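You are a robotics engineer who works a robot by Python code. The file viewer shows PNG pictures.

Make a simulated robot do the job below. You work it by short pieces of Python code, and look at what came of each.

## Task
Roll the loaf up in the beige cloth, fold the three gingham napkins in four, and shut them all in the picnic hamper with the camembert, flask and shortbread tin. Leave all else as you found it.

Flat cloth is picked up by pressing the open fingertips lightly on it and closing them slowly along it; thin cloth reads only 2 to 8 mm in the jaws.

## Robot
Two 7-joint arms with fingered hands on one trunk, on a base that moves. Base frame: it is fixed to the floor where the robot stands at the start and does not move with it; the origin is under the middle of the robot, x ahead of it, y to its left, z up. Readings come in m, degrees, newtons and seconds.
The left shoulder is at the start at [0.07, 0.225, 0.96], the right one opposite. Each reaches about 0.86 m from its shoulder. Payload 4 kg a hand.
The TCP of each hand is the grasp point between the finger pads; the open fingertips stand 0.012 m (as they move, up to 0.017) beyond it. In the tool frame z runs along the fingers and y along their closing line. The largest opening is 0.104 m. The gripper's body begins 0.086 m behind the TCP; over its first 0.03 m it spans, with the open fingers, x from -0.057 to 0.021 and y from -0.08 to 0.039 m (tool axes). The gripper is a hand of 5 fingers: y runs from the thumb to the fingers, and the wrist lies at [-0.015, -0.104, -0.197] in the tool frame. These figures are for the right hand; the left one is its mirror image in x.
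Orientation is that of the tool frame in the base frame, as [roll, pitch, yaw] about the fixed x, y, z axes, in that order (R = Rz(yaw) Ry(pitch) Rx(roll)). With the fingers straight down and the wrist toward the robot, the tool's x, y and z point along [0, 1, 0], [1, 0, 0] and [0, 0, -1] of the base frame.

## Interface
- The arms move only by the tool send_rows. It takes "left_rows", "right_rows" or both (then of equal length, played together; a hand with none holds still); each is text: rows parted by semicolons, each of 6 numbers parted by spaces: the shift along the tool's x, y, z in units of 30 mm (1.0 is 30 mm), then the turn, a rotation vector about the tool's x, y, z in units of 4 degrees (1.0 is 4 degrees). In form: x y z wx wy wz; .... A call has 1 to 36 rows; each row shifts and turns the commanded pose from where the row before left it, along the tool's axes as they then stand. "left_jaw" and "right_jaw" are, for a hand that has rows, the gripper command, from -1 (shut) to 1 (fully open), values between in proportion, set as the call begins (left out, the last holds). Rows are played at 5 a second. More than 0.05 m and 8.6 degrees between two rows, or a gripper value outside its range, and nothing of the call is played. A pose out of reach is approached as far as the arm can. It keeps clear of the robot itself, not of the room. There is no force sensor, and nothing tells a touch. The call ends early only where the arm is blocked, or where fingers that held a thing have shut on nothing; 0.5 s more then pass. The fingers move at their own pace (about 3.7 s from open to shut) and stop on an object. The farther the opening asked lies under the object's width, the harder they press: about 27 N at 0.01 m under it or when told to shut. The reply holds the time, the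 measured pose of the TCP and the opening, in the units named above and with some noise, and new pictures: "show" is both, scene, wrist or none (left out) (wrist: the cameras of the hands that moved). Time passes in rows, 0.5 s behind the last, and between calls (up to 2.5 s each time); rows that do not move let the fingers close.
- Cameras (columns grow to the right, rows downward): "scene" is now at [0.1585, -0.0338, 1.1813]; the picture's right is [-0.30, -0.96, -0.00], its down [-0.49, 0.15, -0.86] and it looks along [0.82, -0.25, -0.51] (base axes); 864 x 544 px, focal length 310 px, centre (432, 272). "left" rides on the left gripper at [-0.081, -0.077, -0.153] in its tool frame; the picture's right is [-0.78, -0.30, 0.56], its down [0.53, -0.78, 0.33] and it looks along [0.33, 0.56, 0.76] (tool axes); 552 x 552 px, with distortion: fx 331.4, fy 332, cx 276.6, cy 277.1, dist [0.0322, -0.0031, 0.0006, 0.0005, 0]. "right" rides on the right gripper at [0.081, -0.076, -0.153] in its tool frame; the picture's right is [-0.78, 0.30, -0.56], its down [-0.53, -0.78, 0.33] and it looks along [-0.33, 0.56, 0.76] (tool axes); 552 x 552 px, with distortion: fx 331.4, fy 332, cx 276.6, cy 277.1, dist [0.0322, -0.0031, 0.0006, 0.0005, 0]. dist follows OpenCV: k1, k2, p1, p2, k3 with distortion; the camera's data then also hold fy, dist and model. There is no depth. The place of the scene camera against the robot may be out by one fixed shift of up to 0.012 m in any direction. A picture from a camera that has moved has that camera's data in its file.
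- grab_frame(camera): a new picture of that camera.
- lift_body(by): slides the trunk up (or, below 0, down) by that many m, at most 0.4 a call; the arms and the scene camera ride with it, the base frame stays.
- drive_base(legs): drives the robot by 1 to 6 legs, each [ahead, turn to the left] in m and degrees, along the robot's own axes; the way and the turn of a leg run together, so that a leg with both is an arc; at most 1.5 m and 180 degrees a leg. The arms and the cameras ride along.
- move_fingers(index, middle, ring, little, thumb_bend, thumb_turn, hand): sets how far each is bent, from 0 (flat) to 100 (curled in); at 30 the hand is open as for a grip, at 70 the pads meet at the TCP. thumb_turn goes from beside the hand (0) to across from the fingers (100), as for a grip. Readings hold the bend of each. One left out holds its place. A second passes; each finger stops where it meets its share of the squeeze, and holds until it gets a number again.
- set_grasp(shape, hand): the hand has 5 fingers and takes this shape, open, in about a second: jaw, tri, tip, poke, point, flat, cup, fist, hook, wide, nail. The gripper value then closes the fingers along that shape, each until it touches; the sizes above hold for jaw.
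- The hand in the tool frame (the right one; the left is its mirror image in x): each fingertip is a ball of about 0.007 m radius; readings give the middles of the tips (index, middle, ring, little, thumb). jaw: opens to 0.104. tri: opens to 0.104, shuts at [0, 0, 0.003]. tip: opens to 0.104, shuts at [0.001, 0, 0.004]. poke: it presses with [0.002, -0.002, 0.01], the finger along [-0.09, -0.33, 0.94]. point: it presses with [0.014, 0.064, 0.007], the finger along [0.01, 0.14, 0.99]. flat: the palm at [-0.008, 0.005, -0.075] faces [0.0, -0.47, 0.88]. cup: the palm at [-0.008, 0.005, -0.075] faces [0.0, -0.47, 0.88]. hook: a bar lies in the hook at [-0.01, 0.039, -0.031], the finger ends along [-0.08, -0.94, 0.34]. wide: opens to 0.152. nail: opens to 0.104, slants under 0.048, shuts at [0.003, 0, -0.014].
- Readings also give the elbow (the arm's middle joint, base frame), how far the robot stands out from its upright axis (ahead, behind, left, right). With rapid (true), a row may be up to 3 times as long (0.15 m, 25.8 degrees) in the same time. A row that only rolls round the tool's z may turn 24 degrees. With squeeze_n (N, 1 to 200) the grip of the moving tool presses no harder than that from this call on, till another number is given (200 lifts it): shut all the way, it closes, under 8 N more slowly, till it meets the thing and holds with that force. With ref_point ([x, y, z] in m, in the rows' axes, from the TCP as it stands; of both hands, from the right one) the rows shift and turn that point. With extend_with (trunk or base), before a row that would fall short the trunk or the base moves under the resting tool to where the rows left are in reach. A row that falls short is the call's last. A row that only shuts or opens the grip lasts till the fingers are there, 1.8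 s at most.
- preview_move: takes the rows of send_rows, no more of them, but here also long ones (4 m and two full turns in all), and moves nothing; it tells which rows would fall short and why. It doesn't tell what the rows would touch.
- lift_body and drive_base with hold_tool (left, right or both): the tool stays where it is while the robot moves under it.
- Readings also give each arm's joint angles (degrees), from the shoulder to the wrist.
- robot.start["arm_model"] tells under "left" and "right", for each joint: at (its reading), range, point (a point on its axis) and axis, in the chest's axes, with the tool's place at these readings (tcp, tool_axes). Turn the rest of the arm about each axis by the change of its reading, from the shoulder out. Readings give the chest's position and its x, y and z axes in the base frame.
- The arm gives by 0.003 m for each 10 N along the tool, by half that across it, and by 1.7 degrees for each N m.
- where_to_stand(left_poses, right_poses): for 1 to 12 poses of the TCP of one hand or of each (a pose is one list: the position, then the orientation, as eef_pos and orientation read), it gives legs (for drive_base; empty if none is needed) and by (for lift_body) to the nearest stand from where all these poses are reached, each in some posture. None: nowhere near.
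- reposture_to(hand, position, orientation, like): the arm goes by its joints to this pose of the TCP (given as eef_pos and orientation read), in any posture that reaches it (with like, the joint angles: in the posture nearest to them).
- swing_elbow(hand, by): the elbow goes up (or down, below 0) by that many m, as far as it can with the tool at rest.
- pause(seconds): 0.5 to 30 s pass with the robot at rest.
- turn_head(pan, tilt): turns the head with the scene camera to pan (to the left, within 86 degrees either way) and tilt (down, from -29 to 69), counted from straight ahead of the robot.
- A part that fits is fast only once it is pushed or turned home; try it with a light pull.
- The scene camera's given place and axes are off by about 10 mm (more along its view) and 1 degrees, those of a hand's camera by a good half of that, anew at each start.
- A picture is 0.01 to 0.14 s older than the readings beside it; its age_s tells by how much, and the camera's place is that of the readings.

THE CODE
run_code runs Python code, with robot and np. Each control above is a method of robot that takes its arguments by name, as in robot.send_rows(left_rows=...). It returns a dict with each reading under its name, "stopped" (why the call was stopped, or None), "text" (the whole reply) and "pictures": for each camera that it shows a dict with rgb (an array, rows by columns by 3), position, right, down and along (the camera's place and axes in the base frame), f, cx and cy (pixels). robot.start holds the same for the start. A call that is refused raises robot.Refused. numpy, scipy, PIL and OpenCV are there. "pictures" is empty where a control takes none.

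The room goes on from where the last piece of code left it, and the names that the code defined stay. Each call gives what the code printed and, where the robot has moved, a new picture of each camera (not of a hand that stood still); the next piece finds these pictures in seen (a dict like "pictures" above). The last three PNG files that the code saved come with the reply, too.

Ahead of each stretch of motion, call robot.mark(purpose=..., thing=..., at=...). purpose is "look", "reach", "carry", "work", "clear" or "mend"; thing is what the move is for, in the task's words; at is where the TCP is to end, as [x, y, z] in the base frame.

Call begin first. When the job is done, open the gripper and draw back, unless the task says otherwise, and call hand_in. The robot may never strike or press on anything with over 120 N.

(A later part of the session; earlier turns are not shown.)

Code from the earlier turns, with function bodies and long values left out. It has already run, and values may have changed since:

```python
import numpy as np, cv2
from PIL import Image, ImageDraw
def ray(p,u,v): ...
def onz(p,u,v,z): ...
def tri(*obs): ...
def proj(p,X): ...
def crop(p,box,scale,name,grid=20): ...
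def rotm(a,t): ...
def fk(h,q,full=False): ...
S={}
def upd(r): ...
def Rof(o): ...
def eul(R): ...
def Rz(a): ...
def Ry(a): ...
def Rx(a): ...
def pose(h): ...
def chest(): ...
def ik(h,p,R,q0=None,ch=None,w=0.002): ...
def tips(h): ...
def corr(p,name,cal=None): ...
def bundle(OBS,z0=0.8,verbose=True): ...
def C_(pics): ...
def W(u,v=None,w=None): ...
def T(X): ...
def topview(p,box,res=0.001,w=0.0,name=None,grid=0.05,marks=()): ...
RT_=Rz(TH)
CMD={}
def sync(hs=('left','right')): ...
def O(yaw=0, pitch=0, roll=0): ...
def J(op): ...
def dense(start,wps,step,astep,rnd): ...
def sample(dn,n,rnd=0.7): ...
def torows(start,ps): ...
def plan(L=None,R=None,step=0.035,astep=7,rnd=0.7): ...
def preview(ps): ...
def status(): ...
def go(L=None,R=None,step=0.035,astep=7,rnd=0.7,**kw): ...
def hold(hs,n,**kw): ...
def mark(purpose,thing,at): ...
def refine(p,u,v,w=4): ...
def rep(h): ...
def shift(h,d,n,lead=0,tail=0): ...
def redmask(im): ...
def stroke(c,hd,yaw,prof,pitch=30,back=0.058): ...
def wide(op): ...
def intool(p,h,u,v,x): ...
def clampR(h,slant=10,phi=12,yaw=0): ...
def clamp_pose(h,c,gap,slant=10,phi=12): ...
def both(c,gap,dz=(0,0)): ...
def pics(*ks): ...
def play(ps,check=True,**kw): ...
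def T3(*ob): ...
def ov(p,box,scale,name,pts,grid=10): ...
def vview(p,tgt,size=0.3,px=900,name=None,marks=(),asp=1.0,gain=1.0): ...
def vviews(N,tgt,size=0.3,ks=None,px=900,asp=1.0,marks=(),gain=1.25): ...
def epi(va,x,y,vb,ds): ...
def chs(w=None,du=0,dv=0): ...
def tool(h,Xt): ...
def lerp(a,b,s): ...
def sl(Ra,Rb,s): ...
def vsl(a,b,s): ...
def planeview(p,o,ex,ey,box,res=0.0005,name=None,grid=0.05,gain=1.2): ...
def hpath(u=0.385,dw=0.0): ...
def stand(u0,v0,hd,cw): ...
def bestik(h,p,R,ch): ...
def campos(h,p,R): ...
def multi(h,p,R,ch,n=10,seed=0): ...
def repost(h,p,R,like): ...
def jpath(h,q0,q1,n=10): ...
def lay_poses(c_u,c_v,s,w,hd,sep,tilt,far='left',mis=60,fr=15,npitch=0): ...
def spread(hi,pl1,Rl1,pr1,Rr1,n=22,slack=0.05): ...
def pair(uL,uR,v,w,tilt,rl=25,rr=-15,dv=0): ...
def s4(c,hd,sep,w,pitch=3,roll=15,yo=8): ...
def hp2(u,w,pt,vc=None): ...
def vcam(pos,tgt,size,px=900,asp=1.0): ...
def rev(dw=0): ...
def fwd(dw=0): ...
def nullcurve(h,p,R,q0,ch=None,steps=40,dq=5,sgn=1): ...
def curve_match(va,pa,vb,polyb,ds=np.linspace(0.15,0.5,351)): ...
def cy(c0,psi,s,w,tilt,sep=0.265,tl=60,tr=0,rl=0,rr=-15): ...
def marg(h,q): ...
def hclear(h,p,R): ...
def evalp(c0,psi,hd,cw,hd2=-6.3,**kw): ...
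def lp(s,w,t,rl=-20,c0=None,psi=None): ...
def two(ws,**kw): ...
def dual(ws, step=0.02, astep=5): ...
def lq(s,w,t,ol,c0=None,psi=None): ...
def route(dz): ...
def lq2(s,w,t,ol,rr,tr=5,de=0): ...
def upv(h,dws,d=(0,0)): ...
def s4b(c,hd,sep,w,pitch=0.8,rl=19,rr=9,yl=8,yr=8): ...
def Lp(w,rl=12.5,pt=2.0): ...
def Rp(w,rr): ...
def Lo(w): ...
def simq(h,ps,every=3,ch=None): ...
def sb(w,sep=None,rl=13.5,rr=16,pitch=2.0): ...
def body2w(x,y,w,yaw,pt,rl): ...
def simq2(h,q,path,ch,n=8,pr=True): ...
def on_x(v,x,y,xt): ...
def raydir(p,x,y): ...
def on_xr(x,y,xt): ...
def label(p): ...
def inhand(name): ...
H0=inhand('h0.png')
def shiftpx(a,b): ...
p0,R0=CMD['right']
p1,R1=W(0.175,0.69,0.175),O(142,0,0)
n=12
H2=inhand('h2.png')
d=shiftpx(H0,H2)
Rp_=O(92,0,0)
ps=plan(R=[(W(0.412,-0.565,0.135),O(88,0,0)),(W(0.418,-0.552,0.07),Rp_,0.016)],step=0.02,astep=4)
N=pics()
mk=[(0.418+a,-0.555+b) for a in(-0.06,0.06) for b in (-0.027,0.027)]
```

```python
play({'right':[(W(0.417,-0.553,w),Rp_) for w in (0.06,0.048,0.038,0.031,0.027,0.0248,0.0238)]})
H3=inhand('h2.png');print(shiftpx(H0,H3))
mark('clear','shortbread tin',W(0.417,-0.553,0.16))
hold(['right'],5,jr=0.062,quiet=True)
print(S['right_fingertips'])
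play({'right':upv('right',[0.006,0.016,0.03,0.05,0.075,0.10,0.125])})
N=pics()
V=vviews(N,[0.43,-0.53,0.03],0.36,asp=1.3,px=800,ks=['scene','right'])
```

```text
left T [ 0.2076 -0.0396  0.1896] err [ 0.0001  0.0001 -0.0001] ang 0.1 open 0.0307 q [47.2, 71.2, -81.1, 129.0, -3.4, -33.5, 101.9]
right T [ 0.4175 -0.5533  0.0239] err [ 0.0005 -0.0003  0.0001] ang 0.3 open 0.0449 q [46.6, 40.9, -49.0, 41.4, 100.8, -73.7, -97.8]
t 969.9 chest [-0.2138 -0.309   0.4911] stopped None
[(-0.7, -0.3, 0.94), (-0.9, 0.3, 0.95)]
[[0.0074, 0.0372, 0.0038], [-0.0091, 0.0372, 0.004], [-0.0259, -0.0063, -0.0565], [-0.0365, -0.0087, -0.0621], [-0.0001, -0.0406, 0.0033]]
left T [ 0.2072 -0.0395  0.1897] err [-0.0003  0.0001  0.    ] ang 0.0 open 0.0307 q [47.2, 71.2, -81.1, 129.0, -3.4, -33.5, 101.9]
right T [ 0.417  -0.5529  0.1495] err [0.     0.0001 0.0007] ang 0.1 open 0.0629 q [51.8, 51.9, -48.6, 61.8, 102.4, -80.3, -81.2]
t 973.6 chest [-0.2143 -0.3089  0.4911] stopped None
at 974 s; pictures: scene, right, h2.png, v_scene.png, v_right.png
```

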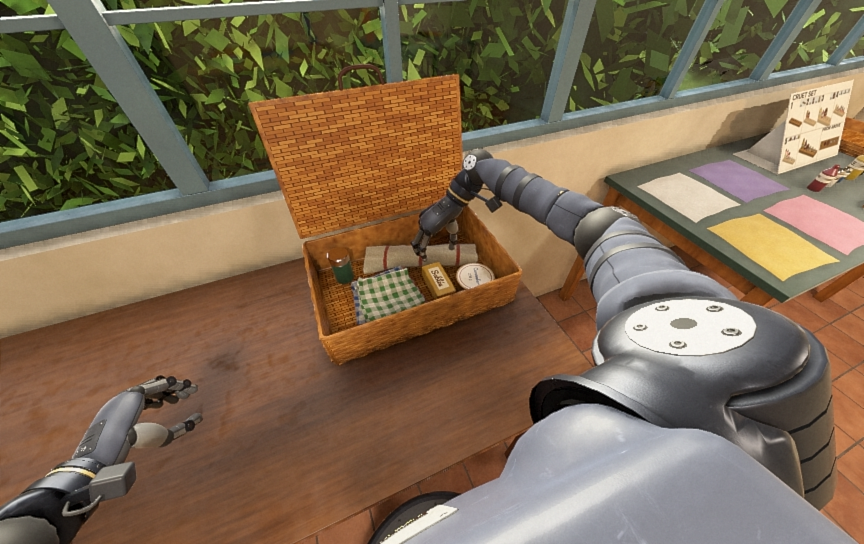

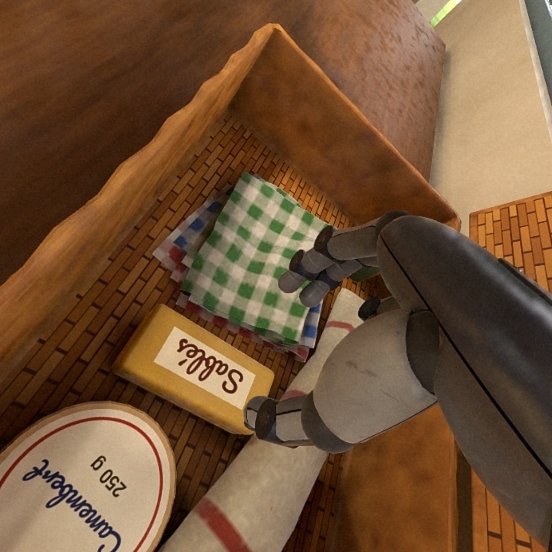

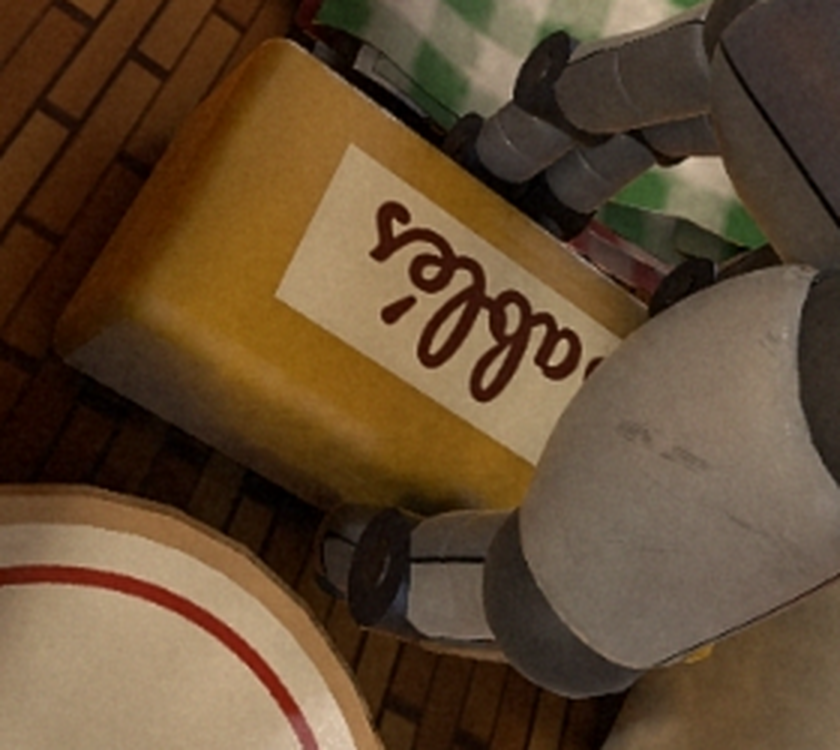

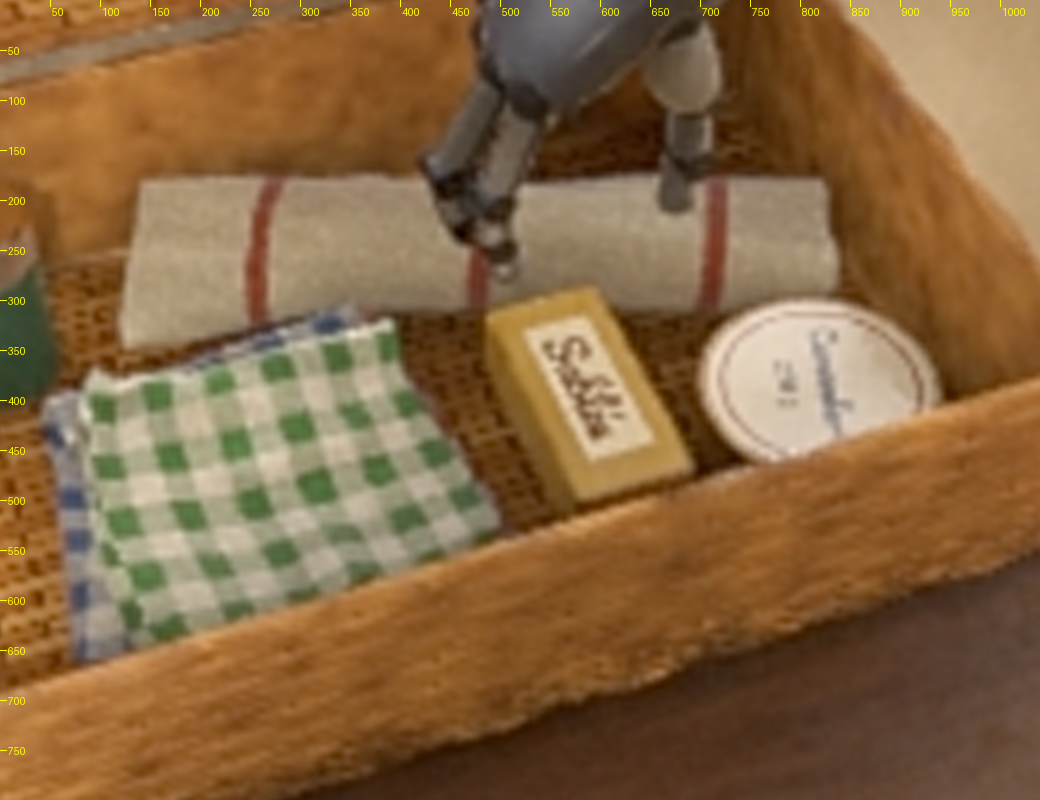

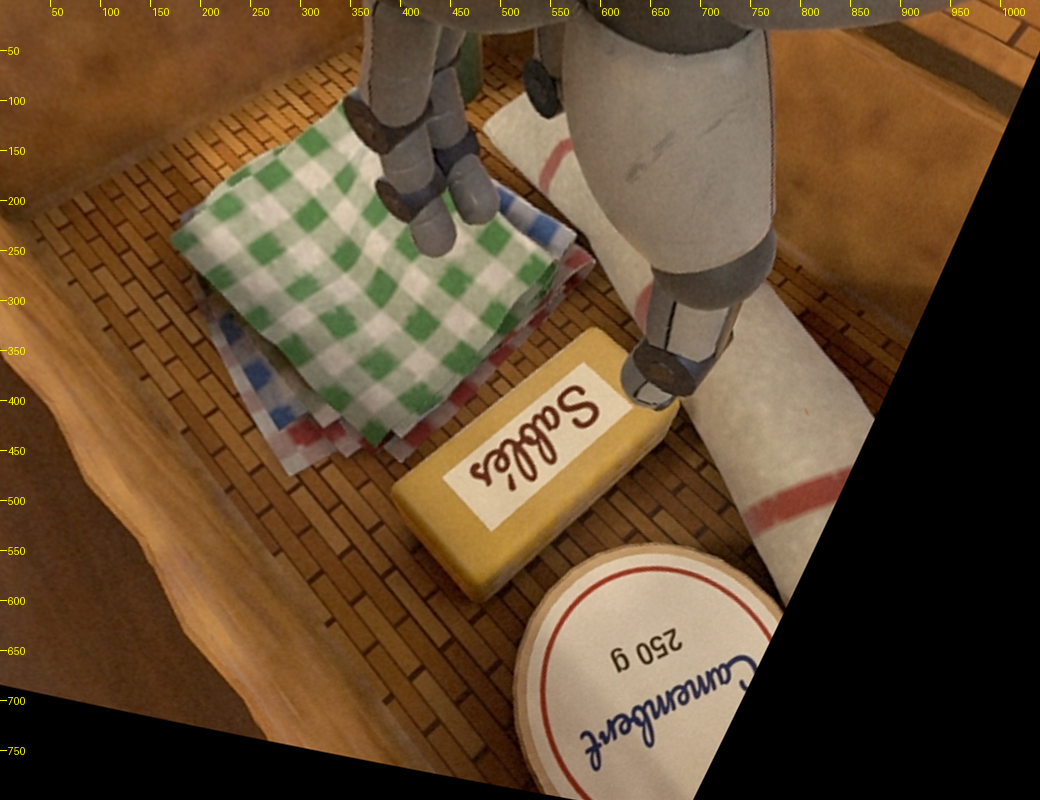

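```python
NA=pics()
V1=vviews(NA,[0.725,-0.49,0.455],0.2,asp=1.3,px=700,ks=['scene'])
vview(NA['left'],(0.65,-0.25,0.2),0.35,900,'v_left.png',[(0.625,-0.237,0.12),(0.71,-0.237,0.443)],1.0,1.25)
vview(NA['scene'],(0.66,-0.49,0.28),0.6,900,'v_all.png',[(0.625,-0.237,0.12),(0.71,-0.237,0.443),(0.625,-0.735,0.12),(0.71,-0.735,0.443),(0.733,-0.494,0.48)],1.2,1.25);None
```

```text
at 974 s; pictures: v_scene.png, v_left.png, v_all.png
```

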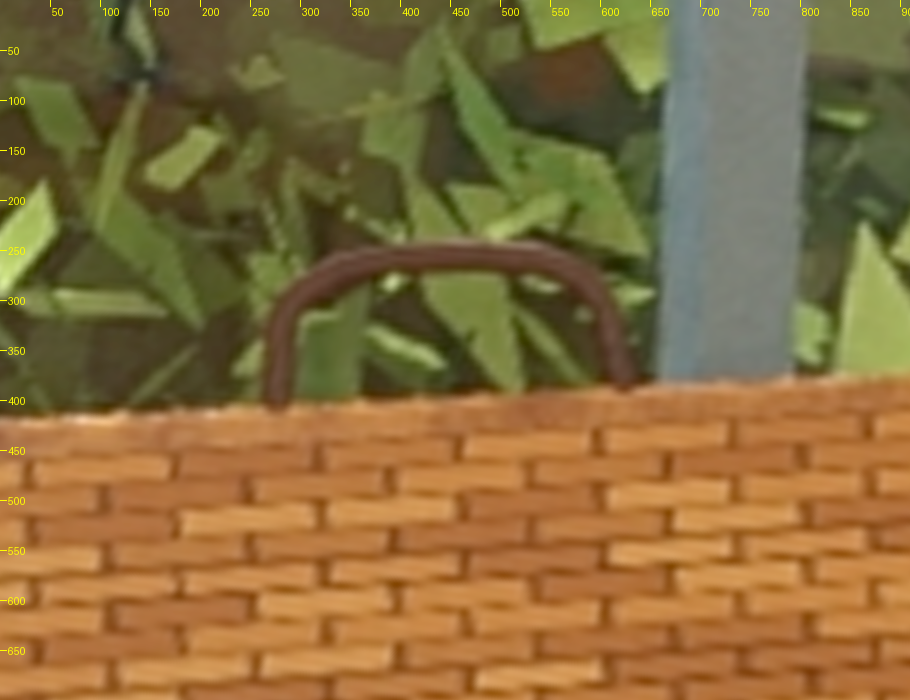

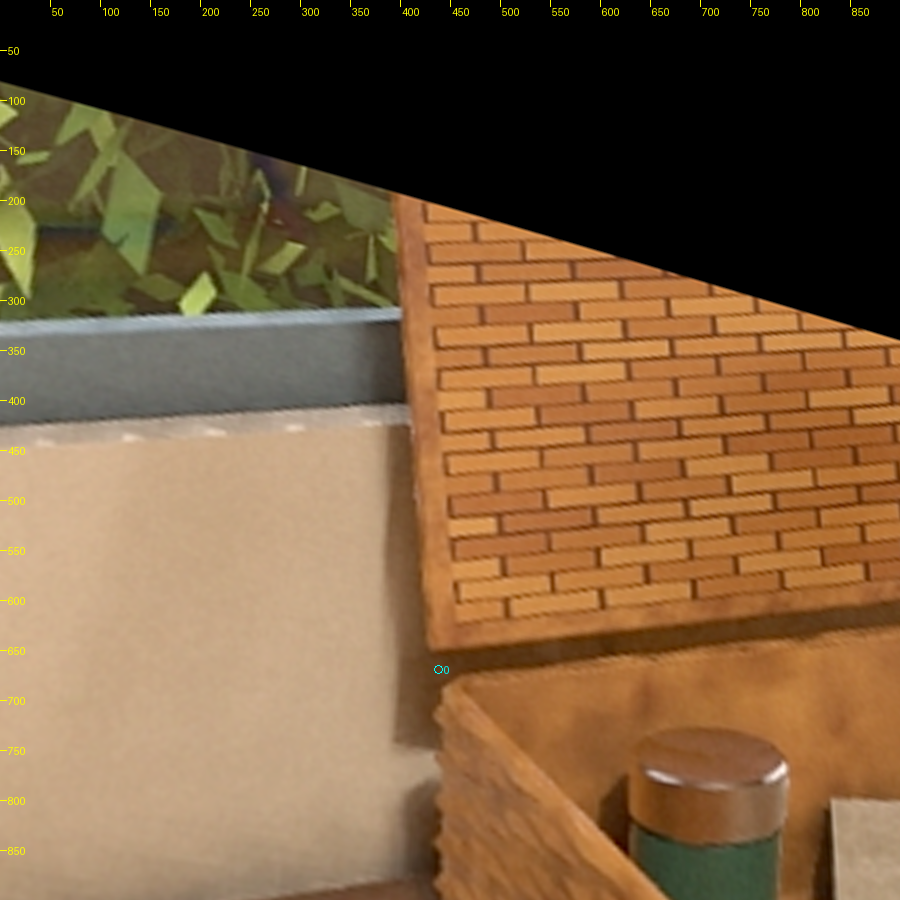

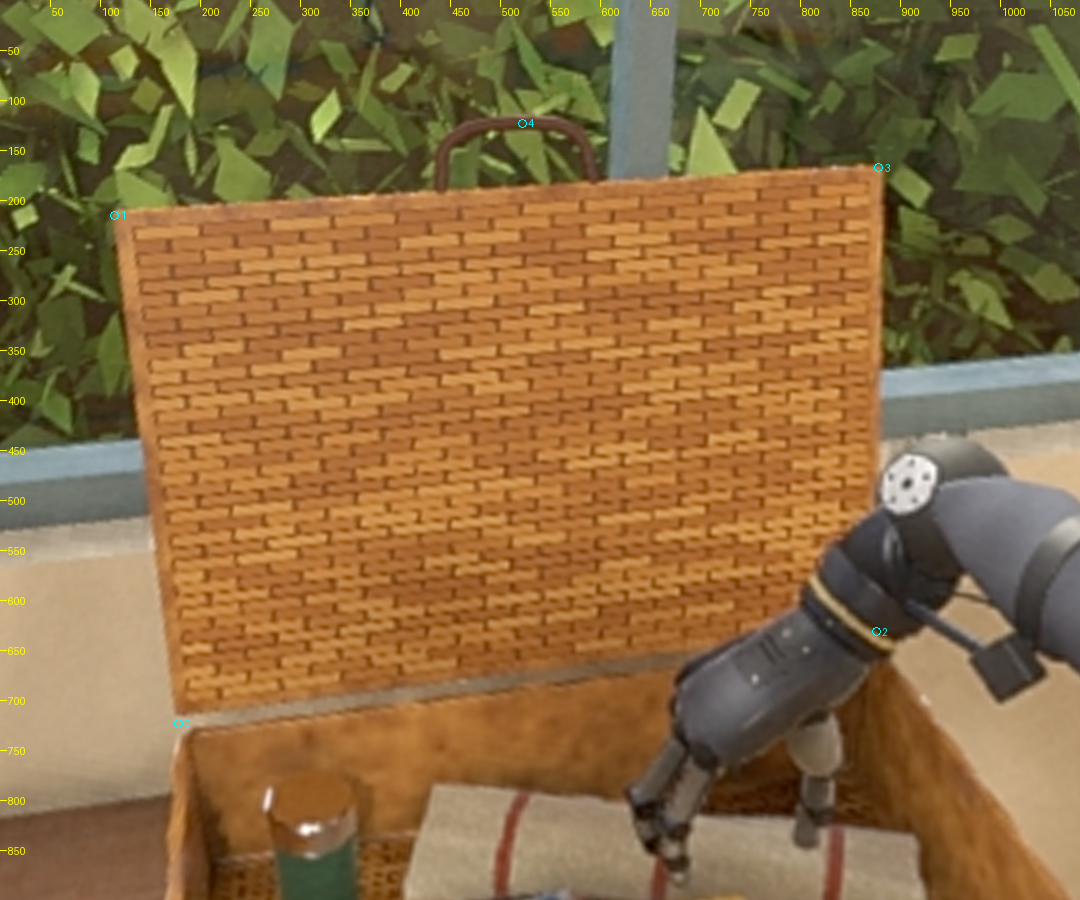

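```python
va=vview(NA['left'],(0.65,-0.25,0.2),0.35,900,None,(),1.0,1.25)
vb=vview(NA['scene'],(0.63,-0.24,0.13),0.12,700,'v_a.png',(),1.0,1.3)
vc=vview(NA['left'],(0.63,-0.24,0.13),0.12,700,'v_b.png',(),1.0,1.3)
Image.fromarray(np.hstack([np.array(vb['img']),np.array(vc['img'])])).save('v_ab.png')
vd=vview(NA['scene'],(0.78,-0.04,0.27),0.3,700,None,(),1.0,1.3);ve=vview(NA['left'],(0.78,-0.04,0.27),0.3,700,None,(),1.0,1.3)
Image.fromarray(np.hstack([np.array(vd['img']),np.array(ve['img'])])).save('v_de.png')
```

```text
at 974 s; pictures: v_b.png, v_ab.png, v_de.png
```

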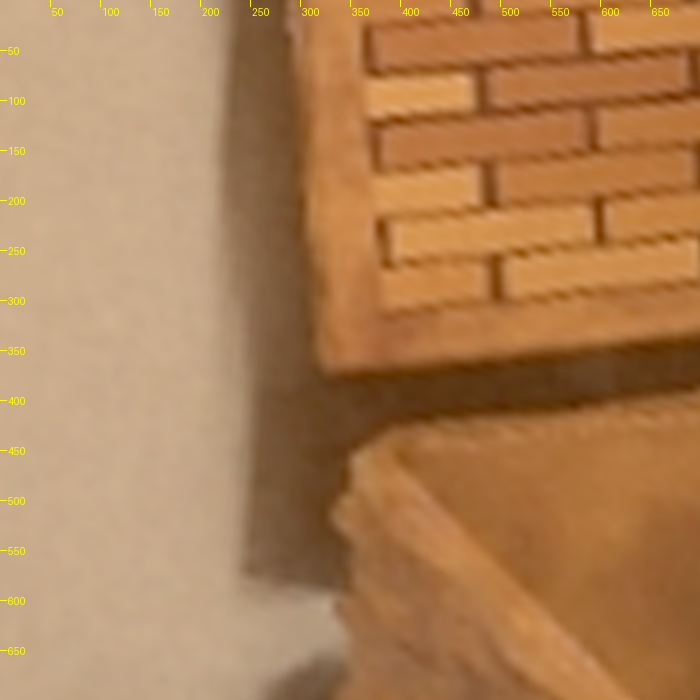

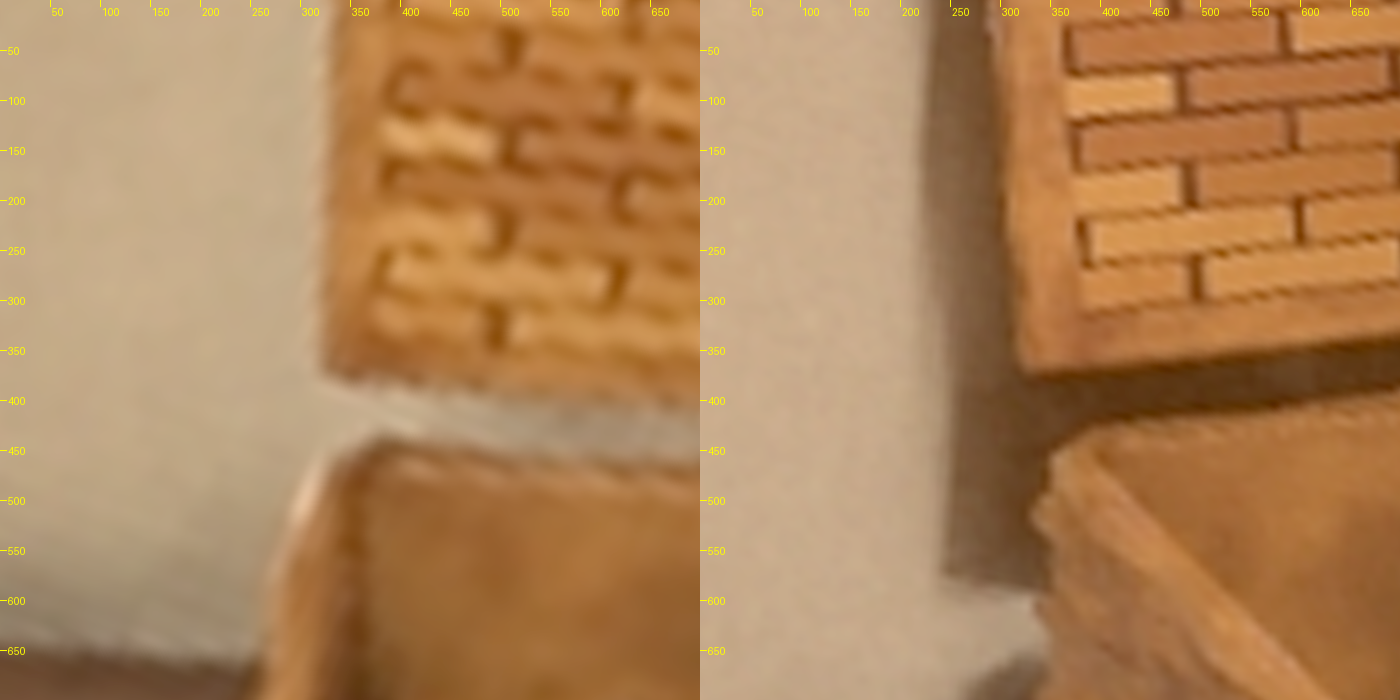

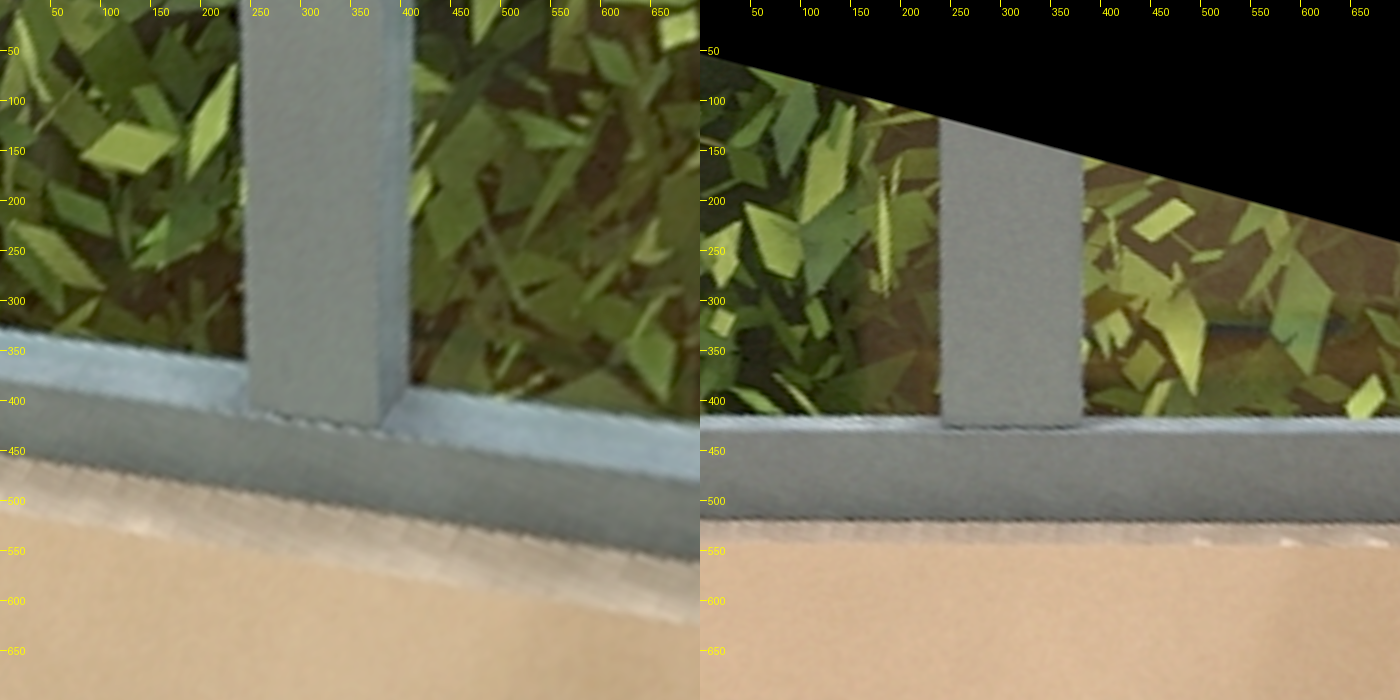

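```python
print('lid brick corner',T3((vb,378,335),(vc,383,312)),'joint',T3((vb,500,330),(vc,495,278)))
print('lid corner',T3((vb,325,377),(vc,345,372)),'rim corner',T3((vb,375,440),(vc,400,428)))
print('post',T3((vd,378,425),(ve,384,426)),T3((vd,248,410),(ve,242,426)))
ch=stand(-0.214,-0.309,12.7,0.585)
H=np.array([0.63,0.1235]);Rh=0.3716
def hp(th,dr=0): a=np.radians(th);return (H[0]-(Rh+dr)*np.cos(a),-0.492,H[1]+(Rh+dr)*np.sin(a))
path=[(W(0.417,-0.553,0.245),Rp_),(W(0.52,-0.52,0.45),O(35,30,0)),(W(0.66,-0.492,0.535),O(0,50,0))]+[(W(hp(t)),O(0,p,0)) for t,p in [(106,50),(90,50),(75,48),(60,45),(45,42),(30,40),(15,40),(1.4,40)]]
simq2('right',np.array(S['right_joint angles'],float),path,ch);None
```

```text
lid brick corner (array([ 0.626 , -0.245 ,  0.1372]), [0.0005, 0.0005]) joint (array([ 0.6255, -0.2655,  0.141 ]), [0.0011, 0.0011])
lid corner (array([ 0.6231, -0.2367,  0.1288]), [0.0003, 0.0003]) rim corner (array([ 0.6198, -0.2456,  0.1187]), [0.0001, 0.0001])
post (array([ 0.7758, -0.0544,  0.238 ]), [0.0004, 0.0004]) (array([0.7746, 0.0056, 0.2374]), [0.0005, 0.0005])
   [ 0.52 -0.52  0.45] [ 51.6  63.4 -39.5  88.2  83.4 -37.7 -11.1] 0.0 0.0 [ 0.1  -0.77  0.5 ]
   [ 0.66  -0.492  0.535] [ 58.   32.1 -27.4  73.1   1.9 -40.2  38.4] 0.0 0.0 [ 0.18 -0.62  0.45]
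   [ 0.732 -0.492  0.481] [ 66.6  22.4 -28.1  41.1  -5.4 -19.7  39.7] 0.0 0.0 [ 0.21 -0.56  0.48]
   [ 0.63  -0.492  0.495] [ 48.8  33.5 -24.4  81.8  -2.6 -41.4  42.1] 0.0 0.0 [ 0.16 -0.64  0.42]
   [ 0.534 -0.492  0.482] [ 35.1  40.3 -20.1 106.2  -2.1 -54.7  45.7] 0.0 0.0 [ 0.11 -0.68  0.39]
   [ 0.444 -0.492  0.445] [ 19.6  44.6 -15.6 124.1  -4.8 -62.8  50.5] 0.0 0.0 [ 0.05 -0.71  0.37]
   [ 0.367 -0.492  0.386] [  1.   45.3 -12.5 135.1 -13.6 -63.6  56.4] 0.0 0.0 [-0.02 -0.73  0.35]
   [ 0.308 -0.492  0.309] [-17.2  41.1 -12.6 136.4 -29.9 -56.   64.1] 0.0 0.0 [-0.1  -0.73  0.34]
   [ 0.271 -0.492  0.22 ] [-28.3  32.4 -14.  126.5 -51.9 -42.8  77.3] 0.0 0.0 [-0.17 -0.71  0.33]
   [ 0.259 -0.492  0.133] [-29.   25.  -15.  110.7 -74.2 -34.1  96.5] 0.0 0.0 [-0.19 -0.67  0.31]
at 974 s; pictures: none, as the robot has not moved
```

```python
mark('reach','hamper lid',W(0.733,-0.492,0.481))
r=robot.lift_body(by=0.09);upd(r);sync()
ps=plan(R=[(W(0.52,-0.52,0.44),O(35,28,0)),(W(0.662,-0.492,0.535),O(0,50,0))],step=0.035,astep=7)
print(len(ps['right']),preview(ps)[:100])
play(ps,jr=0.034)
N=pics()
V=vviews(N,[0.73,-0.492,0.475],0.16,asp=1.3,px=700,ks=['scene','right'])
```

```text
17 every row is in reach
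right fingertips at the last pose, as now bent (base frame): [[1.304, -1.51, 1
left T [ 0.2073 -0.0395  0.2796] err [-0.0003  0.      0.0007] ang 0.1 open 0.0307 q [47.4, 71.3, -81.2, 129.1, -3.2, -33.5, 101.9]
right T [ 0.6607 -0.4927  0.5361] err [-0.0013 -0.0007  0.0011] ang 0.1 open 0.0339 q [60.8, 35.0, -33.2, 72.9, 2.8, -40.5, 43.3]
t 979.7 chest [-0.2141 -0.3091  0.5802] stopped None
at 980 s; pictures: scene, right, left, v_scene.png, v_right.png
```

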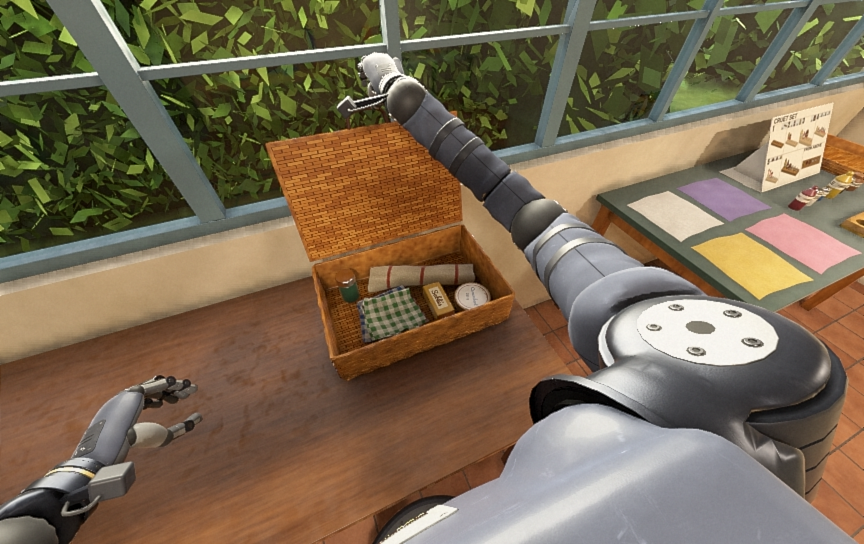

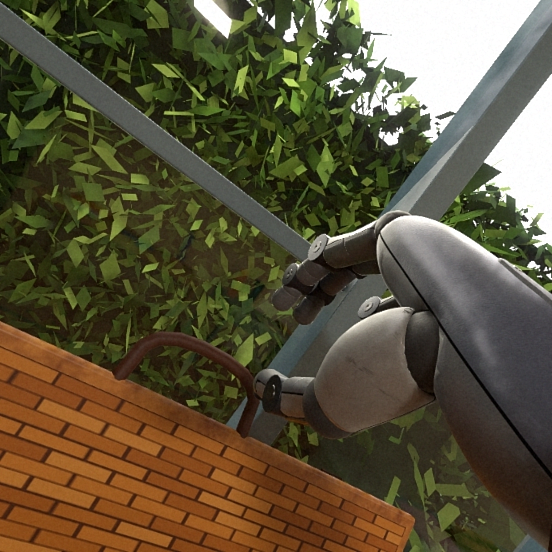

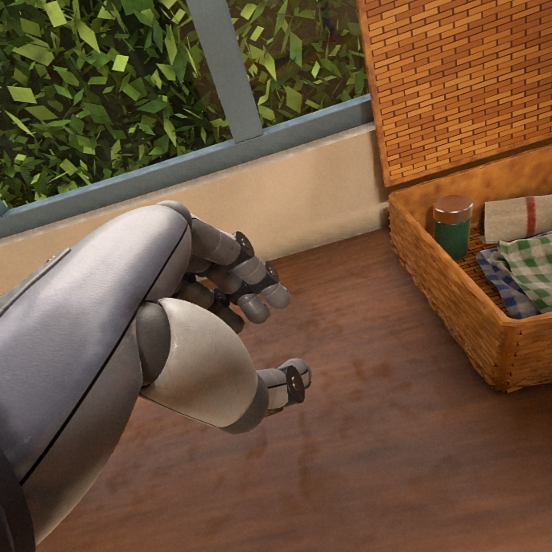

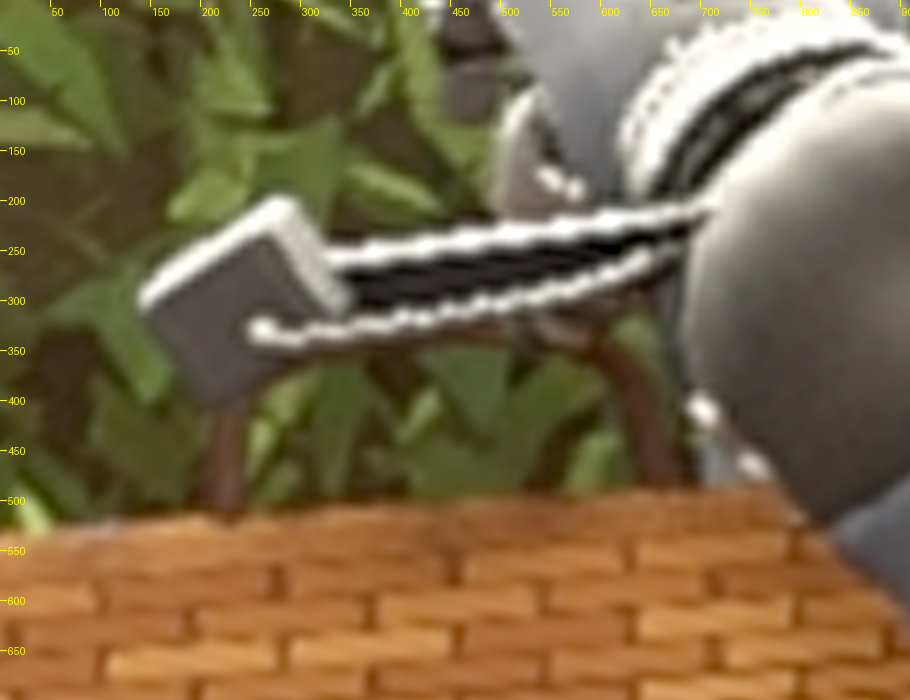

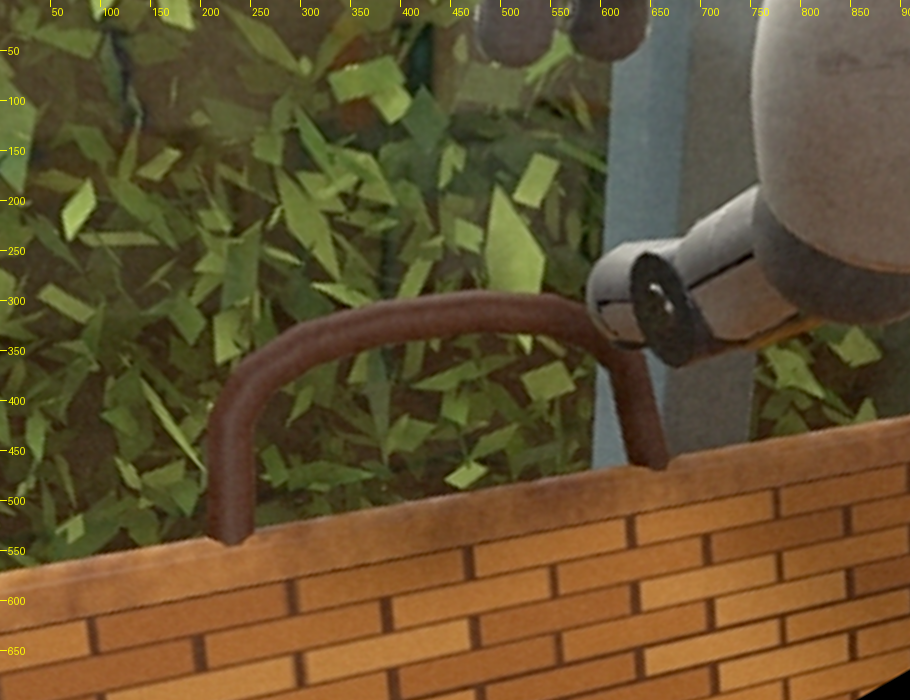

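```python
s1,s2,ri=V1['scene'],V['scene'],V['right']
print('left foot',T3((s1,277,407),(s2,222,518),(ri,230,542)))
print('right foot',T3((s1,626,387),(s2,662,488),(ri,648,466)))
print('brick',T3((s1,460,445),(s2,455,568),(ri,470,562)),T3((s1,597,440),(s2,630,553),(ri,631,530)))
polyR=[(235,400),(260,365),(310,335),(380,316),(450,311),(520,312),(570,322),(610,345)]
for o in curve_match(s1,[(330,272),(400,257),(455,255),(510,255),(570,268)],ri,polyR,np.linspace(0.8,0.95,601)): print(o)
print('lid corner',T(tri((N['right'],414,516),(NA['scene'],458.5,74))[0]))
```

```text
left foot (array([ 0.716 , -0.4364,  0.4437]), [0.0009, 0.0007, 0.0003])
right foot (array([ 0.7202, -0.5389,  0.4419]), [0.0008, 0.0006, 0.0003])
brick (array([ 0.7102, -0.4884,  0.4306]), [0.0006, 0.0011, 0.0005]) (array([ 0.7106, -0.5291,  0.4303]), [0.0006, 0.0005, 0.0009])
([0.747, -0.458, 0.474], 0.1, [291.0, 347.0])
([0.755, -0.48, 0.476], 0.8, [372.0, 319.0])
([0.755, -0.496, 0.475], 0.5, [436.0, 312.0])
([0.744, -0.51, 0.477], 0.1, [506.0, 312.0])
([0.745, -0.528, 0.472], 1.4, [571.0, 321.0])
lid corner [ 0.7173 -0.7412  0.443 ]
at 980 s; pictures: none, as the robot has not moved
```

```python
def ray(v,x,y):
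    d=np.array(v['along'])+(x-v['cx'])/v['f']*np.array(v['right'])+(y-v['cy'])/v['f']*np.array(v['down']);return T(v['position']),d@RT_
pr_=[(231,520),(231,470),(232,420),(245,385),(275,355),(320,332),(380,317),(450,311),(520,312),(565,320),(600,338),(628,372),(638,415),(646,450)]
ps_=[(277,390),(280,350),(287,315),(305,290),(340,268),(400,257),(455,255),(510,256),(560,264),(592,287),(608,320),(620,365)]
def bp(v,pts,phi):
    F=np.array([0.718,-0.488,0.443]);rad=np.array([np.sin(np.radians(phi)),0,np.cos(np.radians(phi))]);n=np.array([rad[2],0,-rad[0]]);out=[]
    for x,y in pts:
        o,d=ray(v,x,y);X=o+d*((F-o)@n)/(d@n);out.append([X[1]-F[1],(X-F)@rad])
    return np.array(out)
def dense_(P): return np.vstack([np.linspace(P[i],P[i+1],30) for i in range(len(P)-1)])
def cd(A,B): return np.sqrt((np.linalg.norm(A[:,None]-dense_(B)[None],axis=2).min(1)**2).mean())
for phi in (0,10,15,20,25,30,35,40,50):
    A=bp(ri,pr_,phi);B=bp(s1,ps_,phi)
    print(phi,'sym right %.4f'%cd(A*[-1,1],A),'sym scene %.4f'%cd(B*[-1,1],B),'agree %.4f'%cd(B,A),'height %.4f %.4f'%(A[:,1].max(),B[:,1].max()),'apex',(0.718+A[:,1].max()*np.sin(np.radians(phi))).round(4),(0.443+A[:,1].max()*np.cos(np.radians(phi))).round(4))
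```

```text
0 sym right 0.0056 sym scene 0.0027 agree 0.0028 height 0.0468 0.0419 apex 0.718 0.4898
10 sym right 0.0037 sym scene 0.0017 agree 0.0022 height 0.0445 0.0407 apex 0.7257 0.4868
15 sym right 0.0029 sym scene 0.0013 agree 0.0019 height 0.0439 0.0406 apex 0.7294 0.4854
20 sym right 0.0021 sym scene 0.0010 agree 0.0016 height 0.0437 0.0408 apex 0.733 0.4841
25 sym right 0.0014 sym scene 0.0008 agree 0.0014 height 0.0438 0.0414 apex 0.7365 0.4827
30 sym right 0.0009 sym scene 0.0008 agree 0.0012 height 0.0443 0.0422 apex 0.7401 0.4814
35 sym right 0.0010 sym scene 0.0012 agree 0.0010 height 0.0451 0.0435 apex 0.7439 0.4799
40 sym right 0.0016 sym scene 0.0017 agree 0.0009 height 0.0463 0.0451 apex 0.7478 0.4785
50 sym right 0.0035 sym scene 0.0031 agree 0.0012 height 0.0501 0.0501 apex 0.7564 0.4752
at 980 s; pictures: none, as the robot has not moved
```

```python
Rh_=O(0,54,0);bar=W(0.742,-0.488,0.481)
ps=plan(R=[(bar-Rh_[:,2]*0.03,Rh_,0.02),(bar+Rh_[:,2]*0.003,Rh_,0.009)],rnd=0.4)
print(len(ps['right']),preview(ps)[:200])
play(ps,jr=0.028)
N=pics()
V=vviews(N,[0.742,-0.488,0.481],0.12,asp=1.3,px=700,ks=['right'],marks=[(0.742,-0.488,0.481)])
```

```text
8 every row is in reach
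right fingertips at the last pose, as now bent (base frame): [[1.376, -1.498, 1.298], [1.378, -1.516, 1.298], [1.313, -1.538, 1.308], [1.308, -1.55, 1.311], [1.347, -1.51, 1.259]
left T [ 0.2072 -0.0394  0.2796] err [-0.0004  0.0001  0.0007] ang 0.1 open 0.0307 q [47.4, 71.3, -81.2, 129.1, -3.2, -33.5, 101.9]
right T [ 0.7427 -0.4889  0.4806] err [-0.0017 -0.0009  0.0014] ang 0.3 open 0.0273 q [67.7, 19.7, -25.4, 35.4, -21.3, -13.0, 51.5]
t 981.9 chest [-0.2142 -0.309   0.5802] stopped None
at 982 s; pictures: scene, right, v_right.png
```

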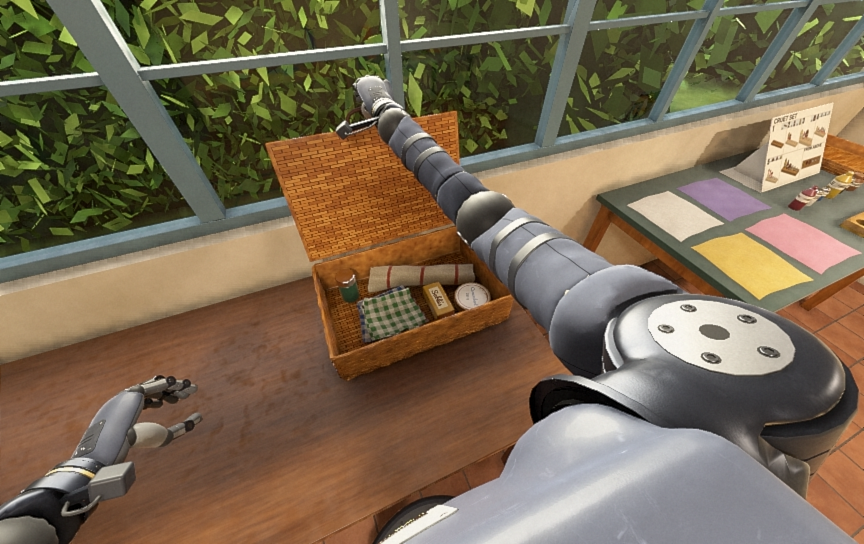

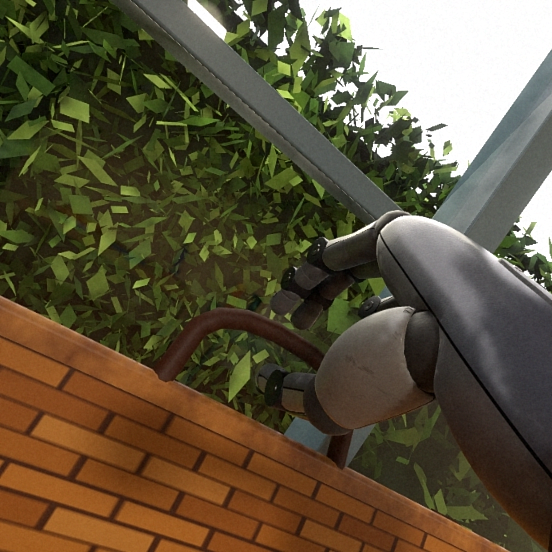

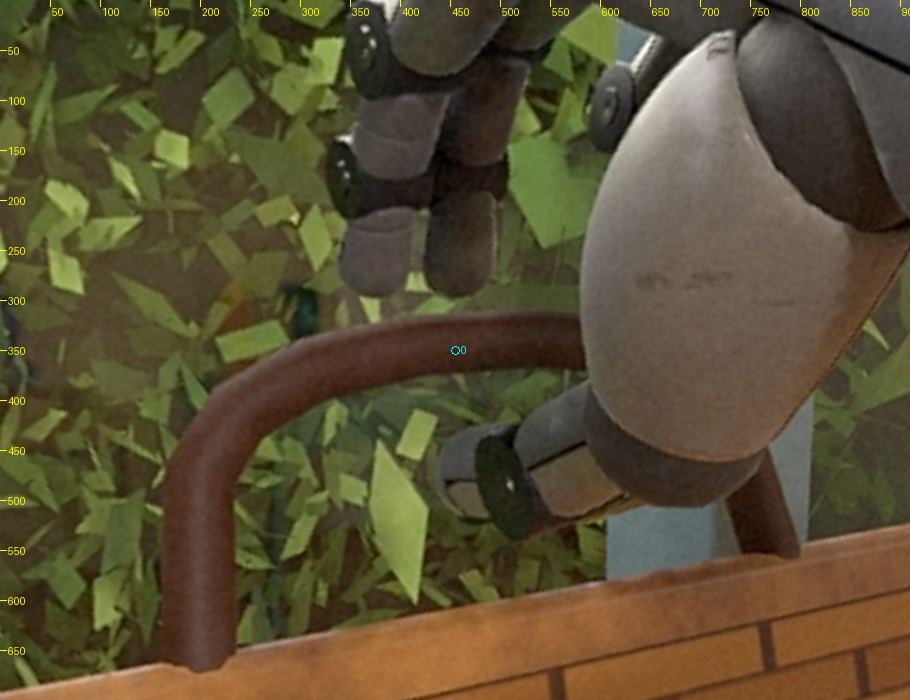

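```python
r2=V['right'];p2=[(198,640),(198,560),(199,480),(215,432),(260,397),(320,365),(400,346),(470,341),(550,340)]
print('foot',T3((ri,230,542),(r2,198,668)),T3((ri,648,466),(r2,772,553)))
for phi in (15,20,25,30,35,40,45):
    A=bp(ri,pr_,phi);B=bp(r2,p2,phi);C_3=bp(s1,ps_,phi)
    print(phi,'agree %.4f %.4f'%(cd(B,A),cd(B,C_3)),'apex',(0.718+B[:,1].max()*np.sin(np.radians(phi))).round(4),(0.443+B[:,1].max()*np.cos(np.radians(phi))).round(4))
```

```text
foot (array([ 0.0354,  0.6861, -0.2672]), [0.0155, 0.0155]) (array([-0.0011,  0.7208, -0.2456]), [0.0395, 0.0395])
15 agree 0.0007 0.0022 apex 0.729 0.4842
20 agree 0.0004 0.0023 apex 0.7328 0.4837
25 agree 0.0007 0.0025 apex 0.7367 0.4831
30 agree 0.0012 0.0027 apex 0.7408 0.4826
35 agree 0.0019 0.0030 apex 0.7453 0.4819
40 agree 0.0028 0.0034 apex 0.7501 0.4812
45 agree 0.0038 0.0041 apex 0.7555 0.4805
at 982 s; pictures: none, as the robot has not moved
```

```python
mark('work','hamper lid',W(0.255,-0.488,0.136))
p,R=CMD['right']
play({'right':[(p+R[:,2]*0.001,R)]*6},jr=0.0,sq=10)
print(S['right_fingertips'])
N=pics()
Image.fromarray(N['right']['rgb'][220:480,140:420]).resize((840,780),Image.LANCZOS).save('h0.png')
H=np.array([0.628,0.125])
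t0=T(CMD['right'][0]);rel=np.array([t0[0]-H[0],t0[2]-H[1]]);print('radius',np.linalg.norm(rel),'angle',np.degrees(np.arctan2(rel[1],-rel[0])))
```

```text
left T [ 0.2075 -0.0397  0.2796] err [-0.0001 -0.0001  0.0007] ang 0.0 open 0.0307 q [47.4, 71.3, -81.2, 129.1, -3.1, -33.5, 101.8]
right T [ 0.743  -0.4893  0.4764] err [-0.0023 -0.0013 -0.0022] ang 0.2 open 0.0017 q [67.4, 19.5, -24.8, 35.1, -22.2, -12.7, 51.8]
t 983.6 chest [-0.2138 -0.3092  0.5801] stopped None
[[0.0079, 0.0017, 0.0022], [-0.0097, -0.0008, 0.0012], [-0.0243, -0.0067, -0.0585], [-0.0358, -0.0081, -0.0659], [-0.0002, -0.0088, 0.0025]]
radius 0.3725745711939304 angle 108.34057360508058
at 984 s; pictures: scene, right, h0.png
```

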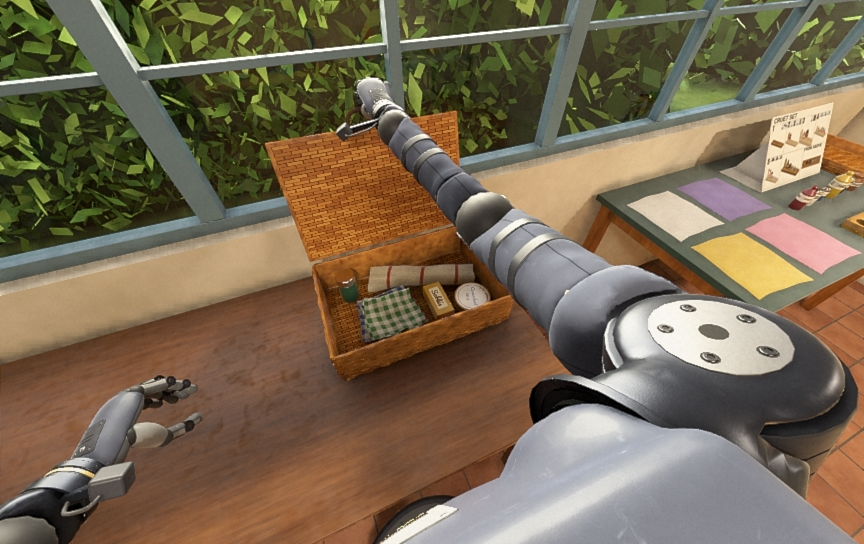

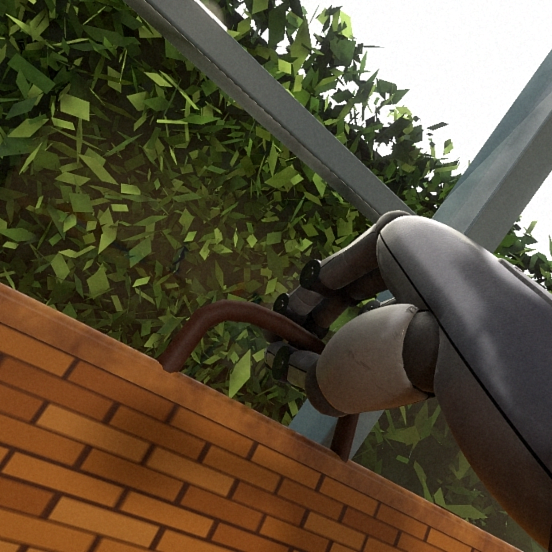

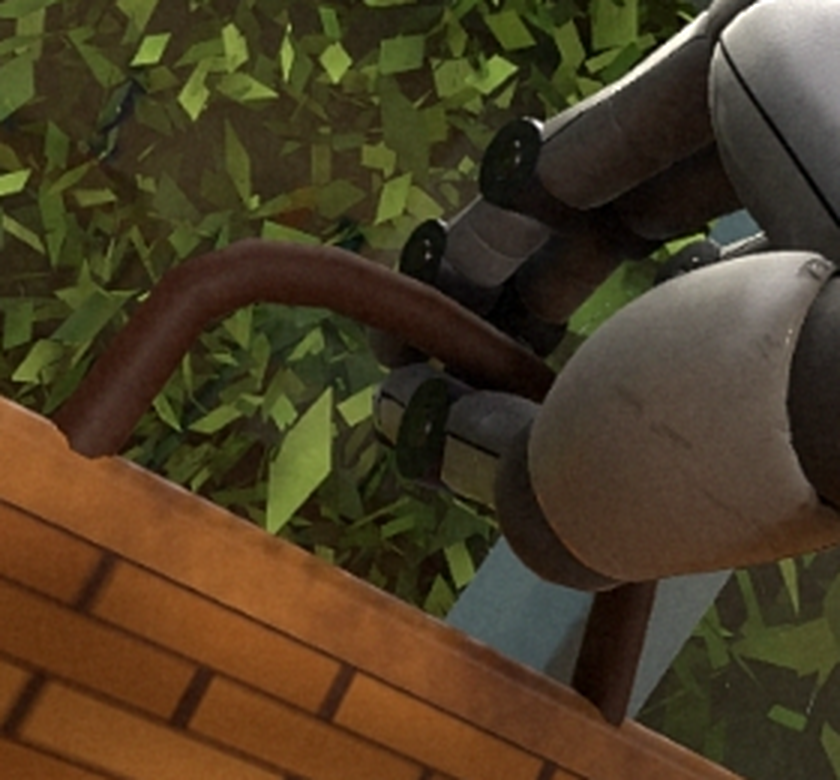

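```python
RB=0.374
def lidp(th,dr=0,dz=0.0125):
    a=np.radians(th);pt=np.interp(th,[0,30,60,90,107],[40,41,45,50,54]);R=O(0,pt,0)
    return (W(H[0]-(RB+dr)*np.cos(a),-0.4885,H[1]+(RB+dr)*np.sin(a))+R[:,2]*dz,R)
ths=[105.8,104.8,103.2,101,98.3,95.3,92.2,89,85.8,82.6,79.4,76.2,73.2,70.8,69.3]
ps={'right':[lidp(t) for t in ths]}
print(preview({'right':[lidp(t) for t in np.linspace(105,0,35)]})[:200])
play(ps)
print(S['right_fingertips'])
N=pics()
Image.fromarray(N['right']['rgb'][220:480,140:420]).resize((840,780),Image.LANCZOS).save('h1.png')
```

```text
every row is in reach
right fingertips at the last pose, as now bent (base frame): [[0.882, -1.547, 0.916], [0.882, -1.565, 0.914], [0.84, -1.584, 0.957], [0.835, -1.596, 0.961], [0.875, -1.556, 0.909
left T [ 0.2083 -0.04    0.2793] err [ 0.0007 -0.0005  0.0004] ang 0.1 open 0.0307 q [47.2, 71.2, -81.2, 129.0, -3.5, -33.5, 102.0]
right T [ 0.5042 -0.4895  0.4663] err [-0.0007 -0.001   0.    ] ang 0.2 open 0.0 q [33.7, 47.1, -25.6, 112.7, -2.6, -58.8, 54.1]
t 987.8 chest [-0.213  -0.3097  0.5815] stopped None
[[0.0076, 0.0018, 0.0026], [-0.0091, -0.0004, 0.0023], [-0.0246, -0.0035, -0.0655], [-0.0359, -0.006, -0.0709], [0.0002, -0.0086, 0.0014]]
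at 988 s; pictures: scene, right, h1.png
```

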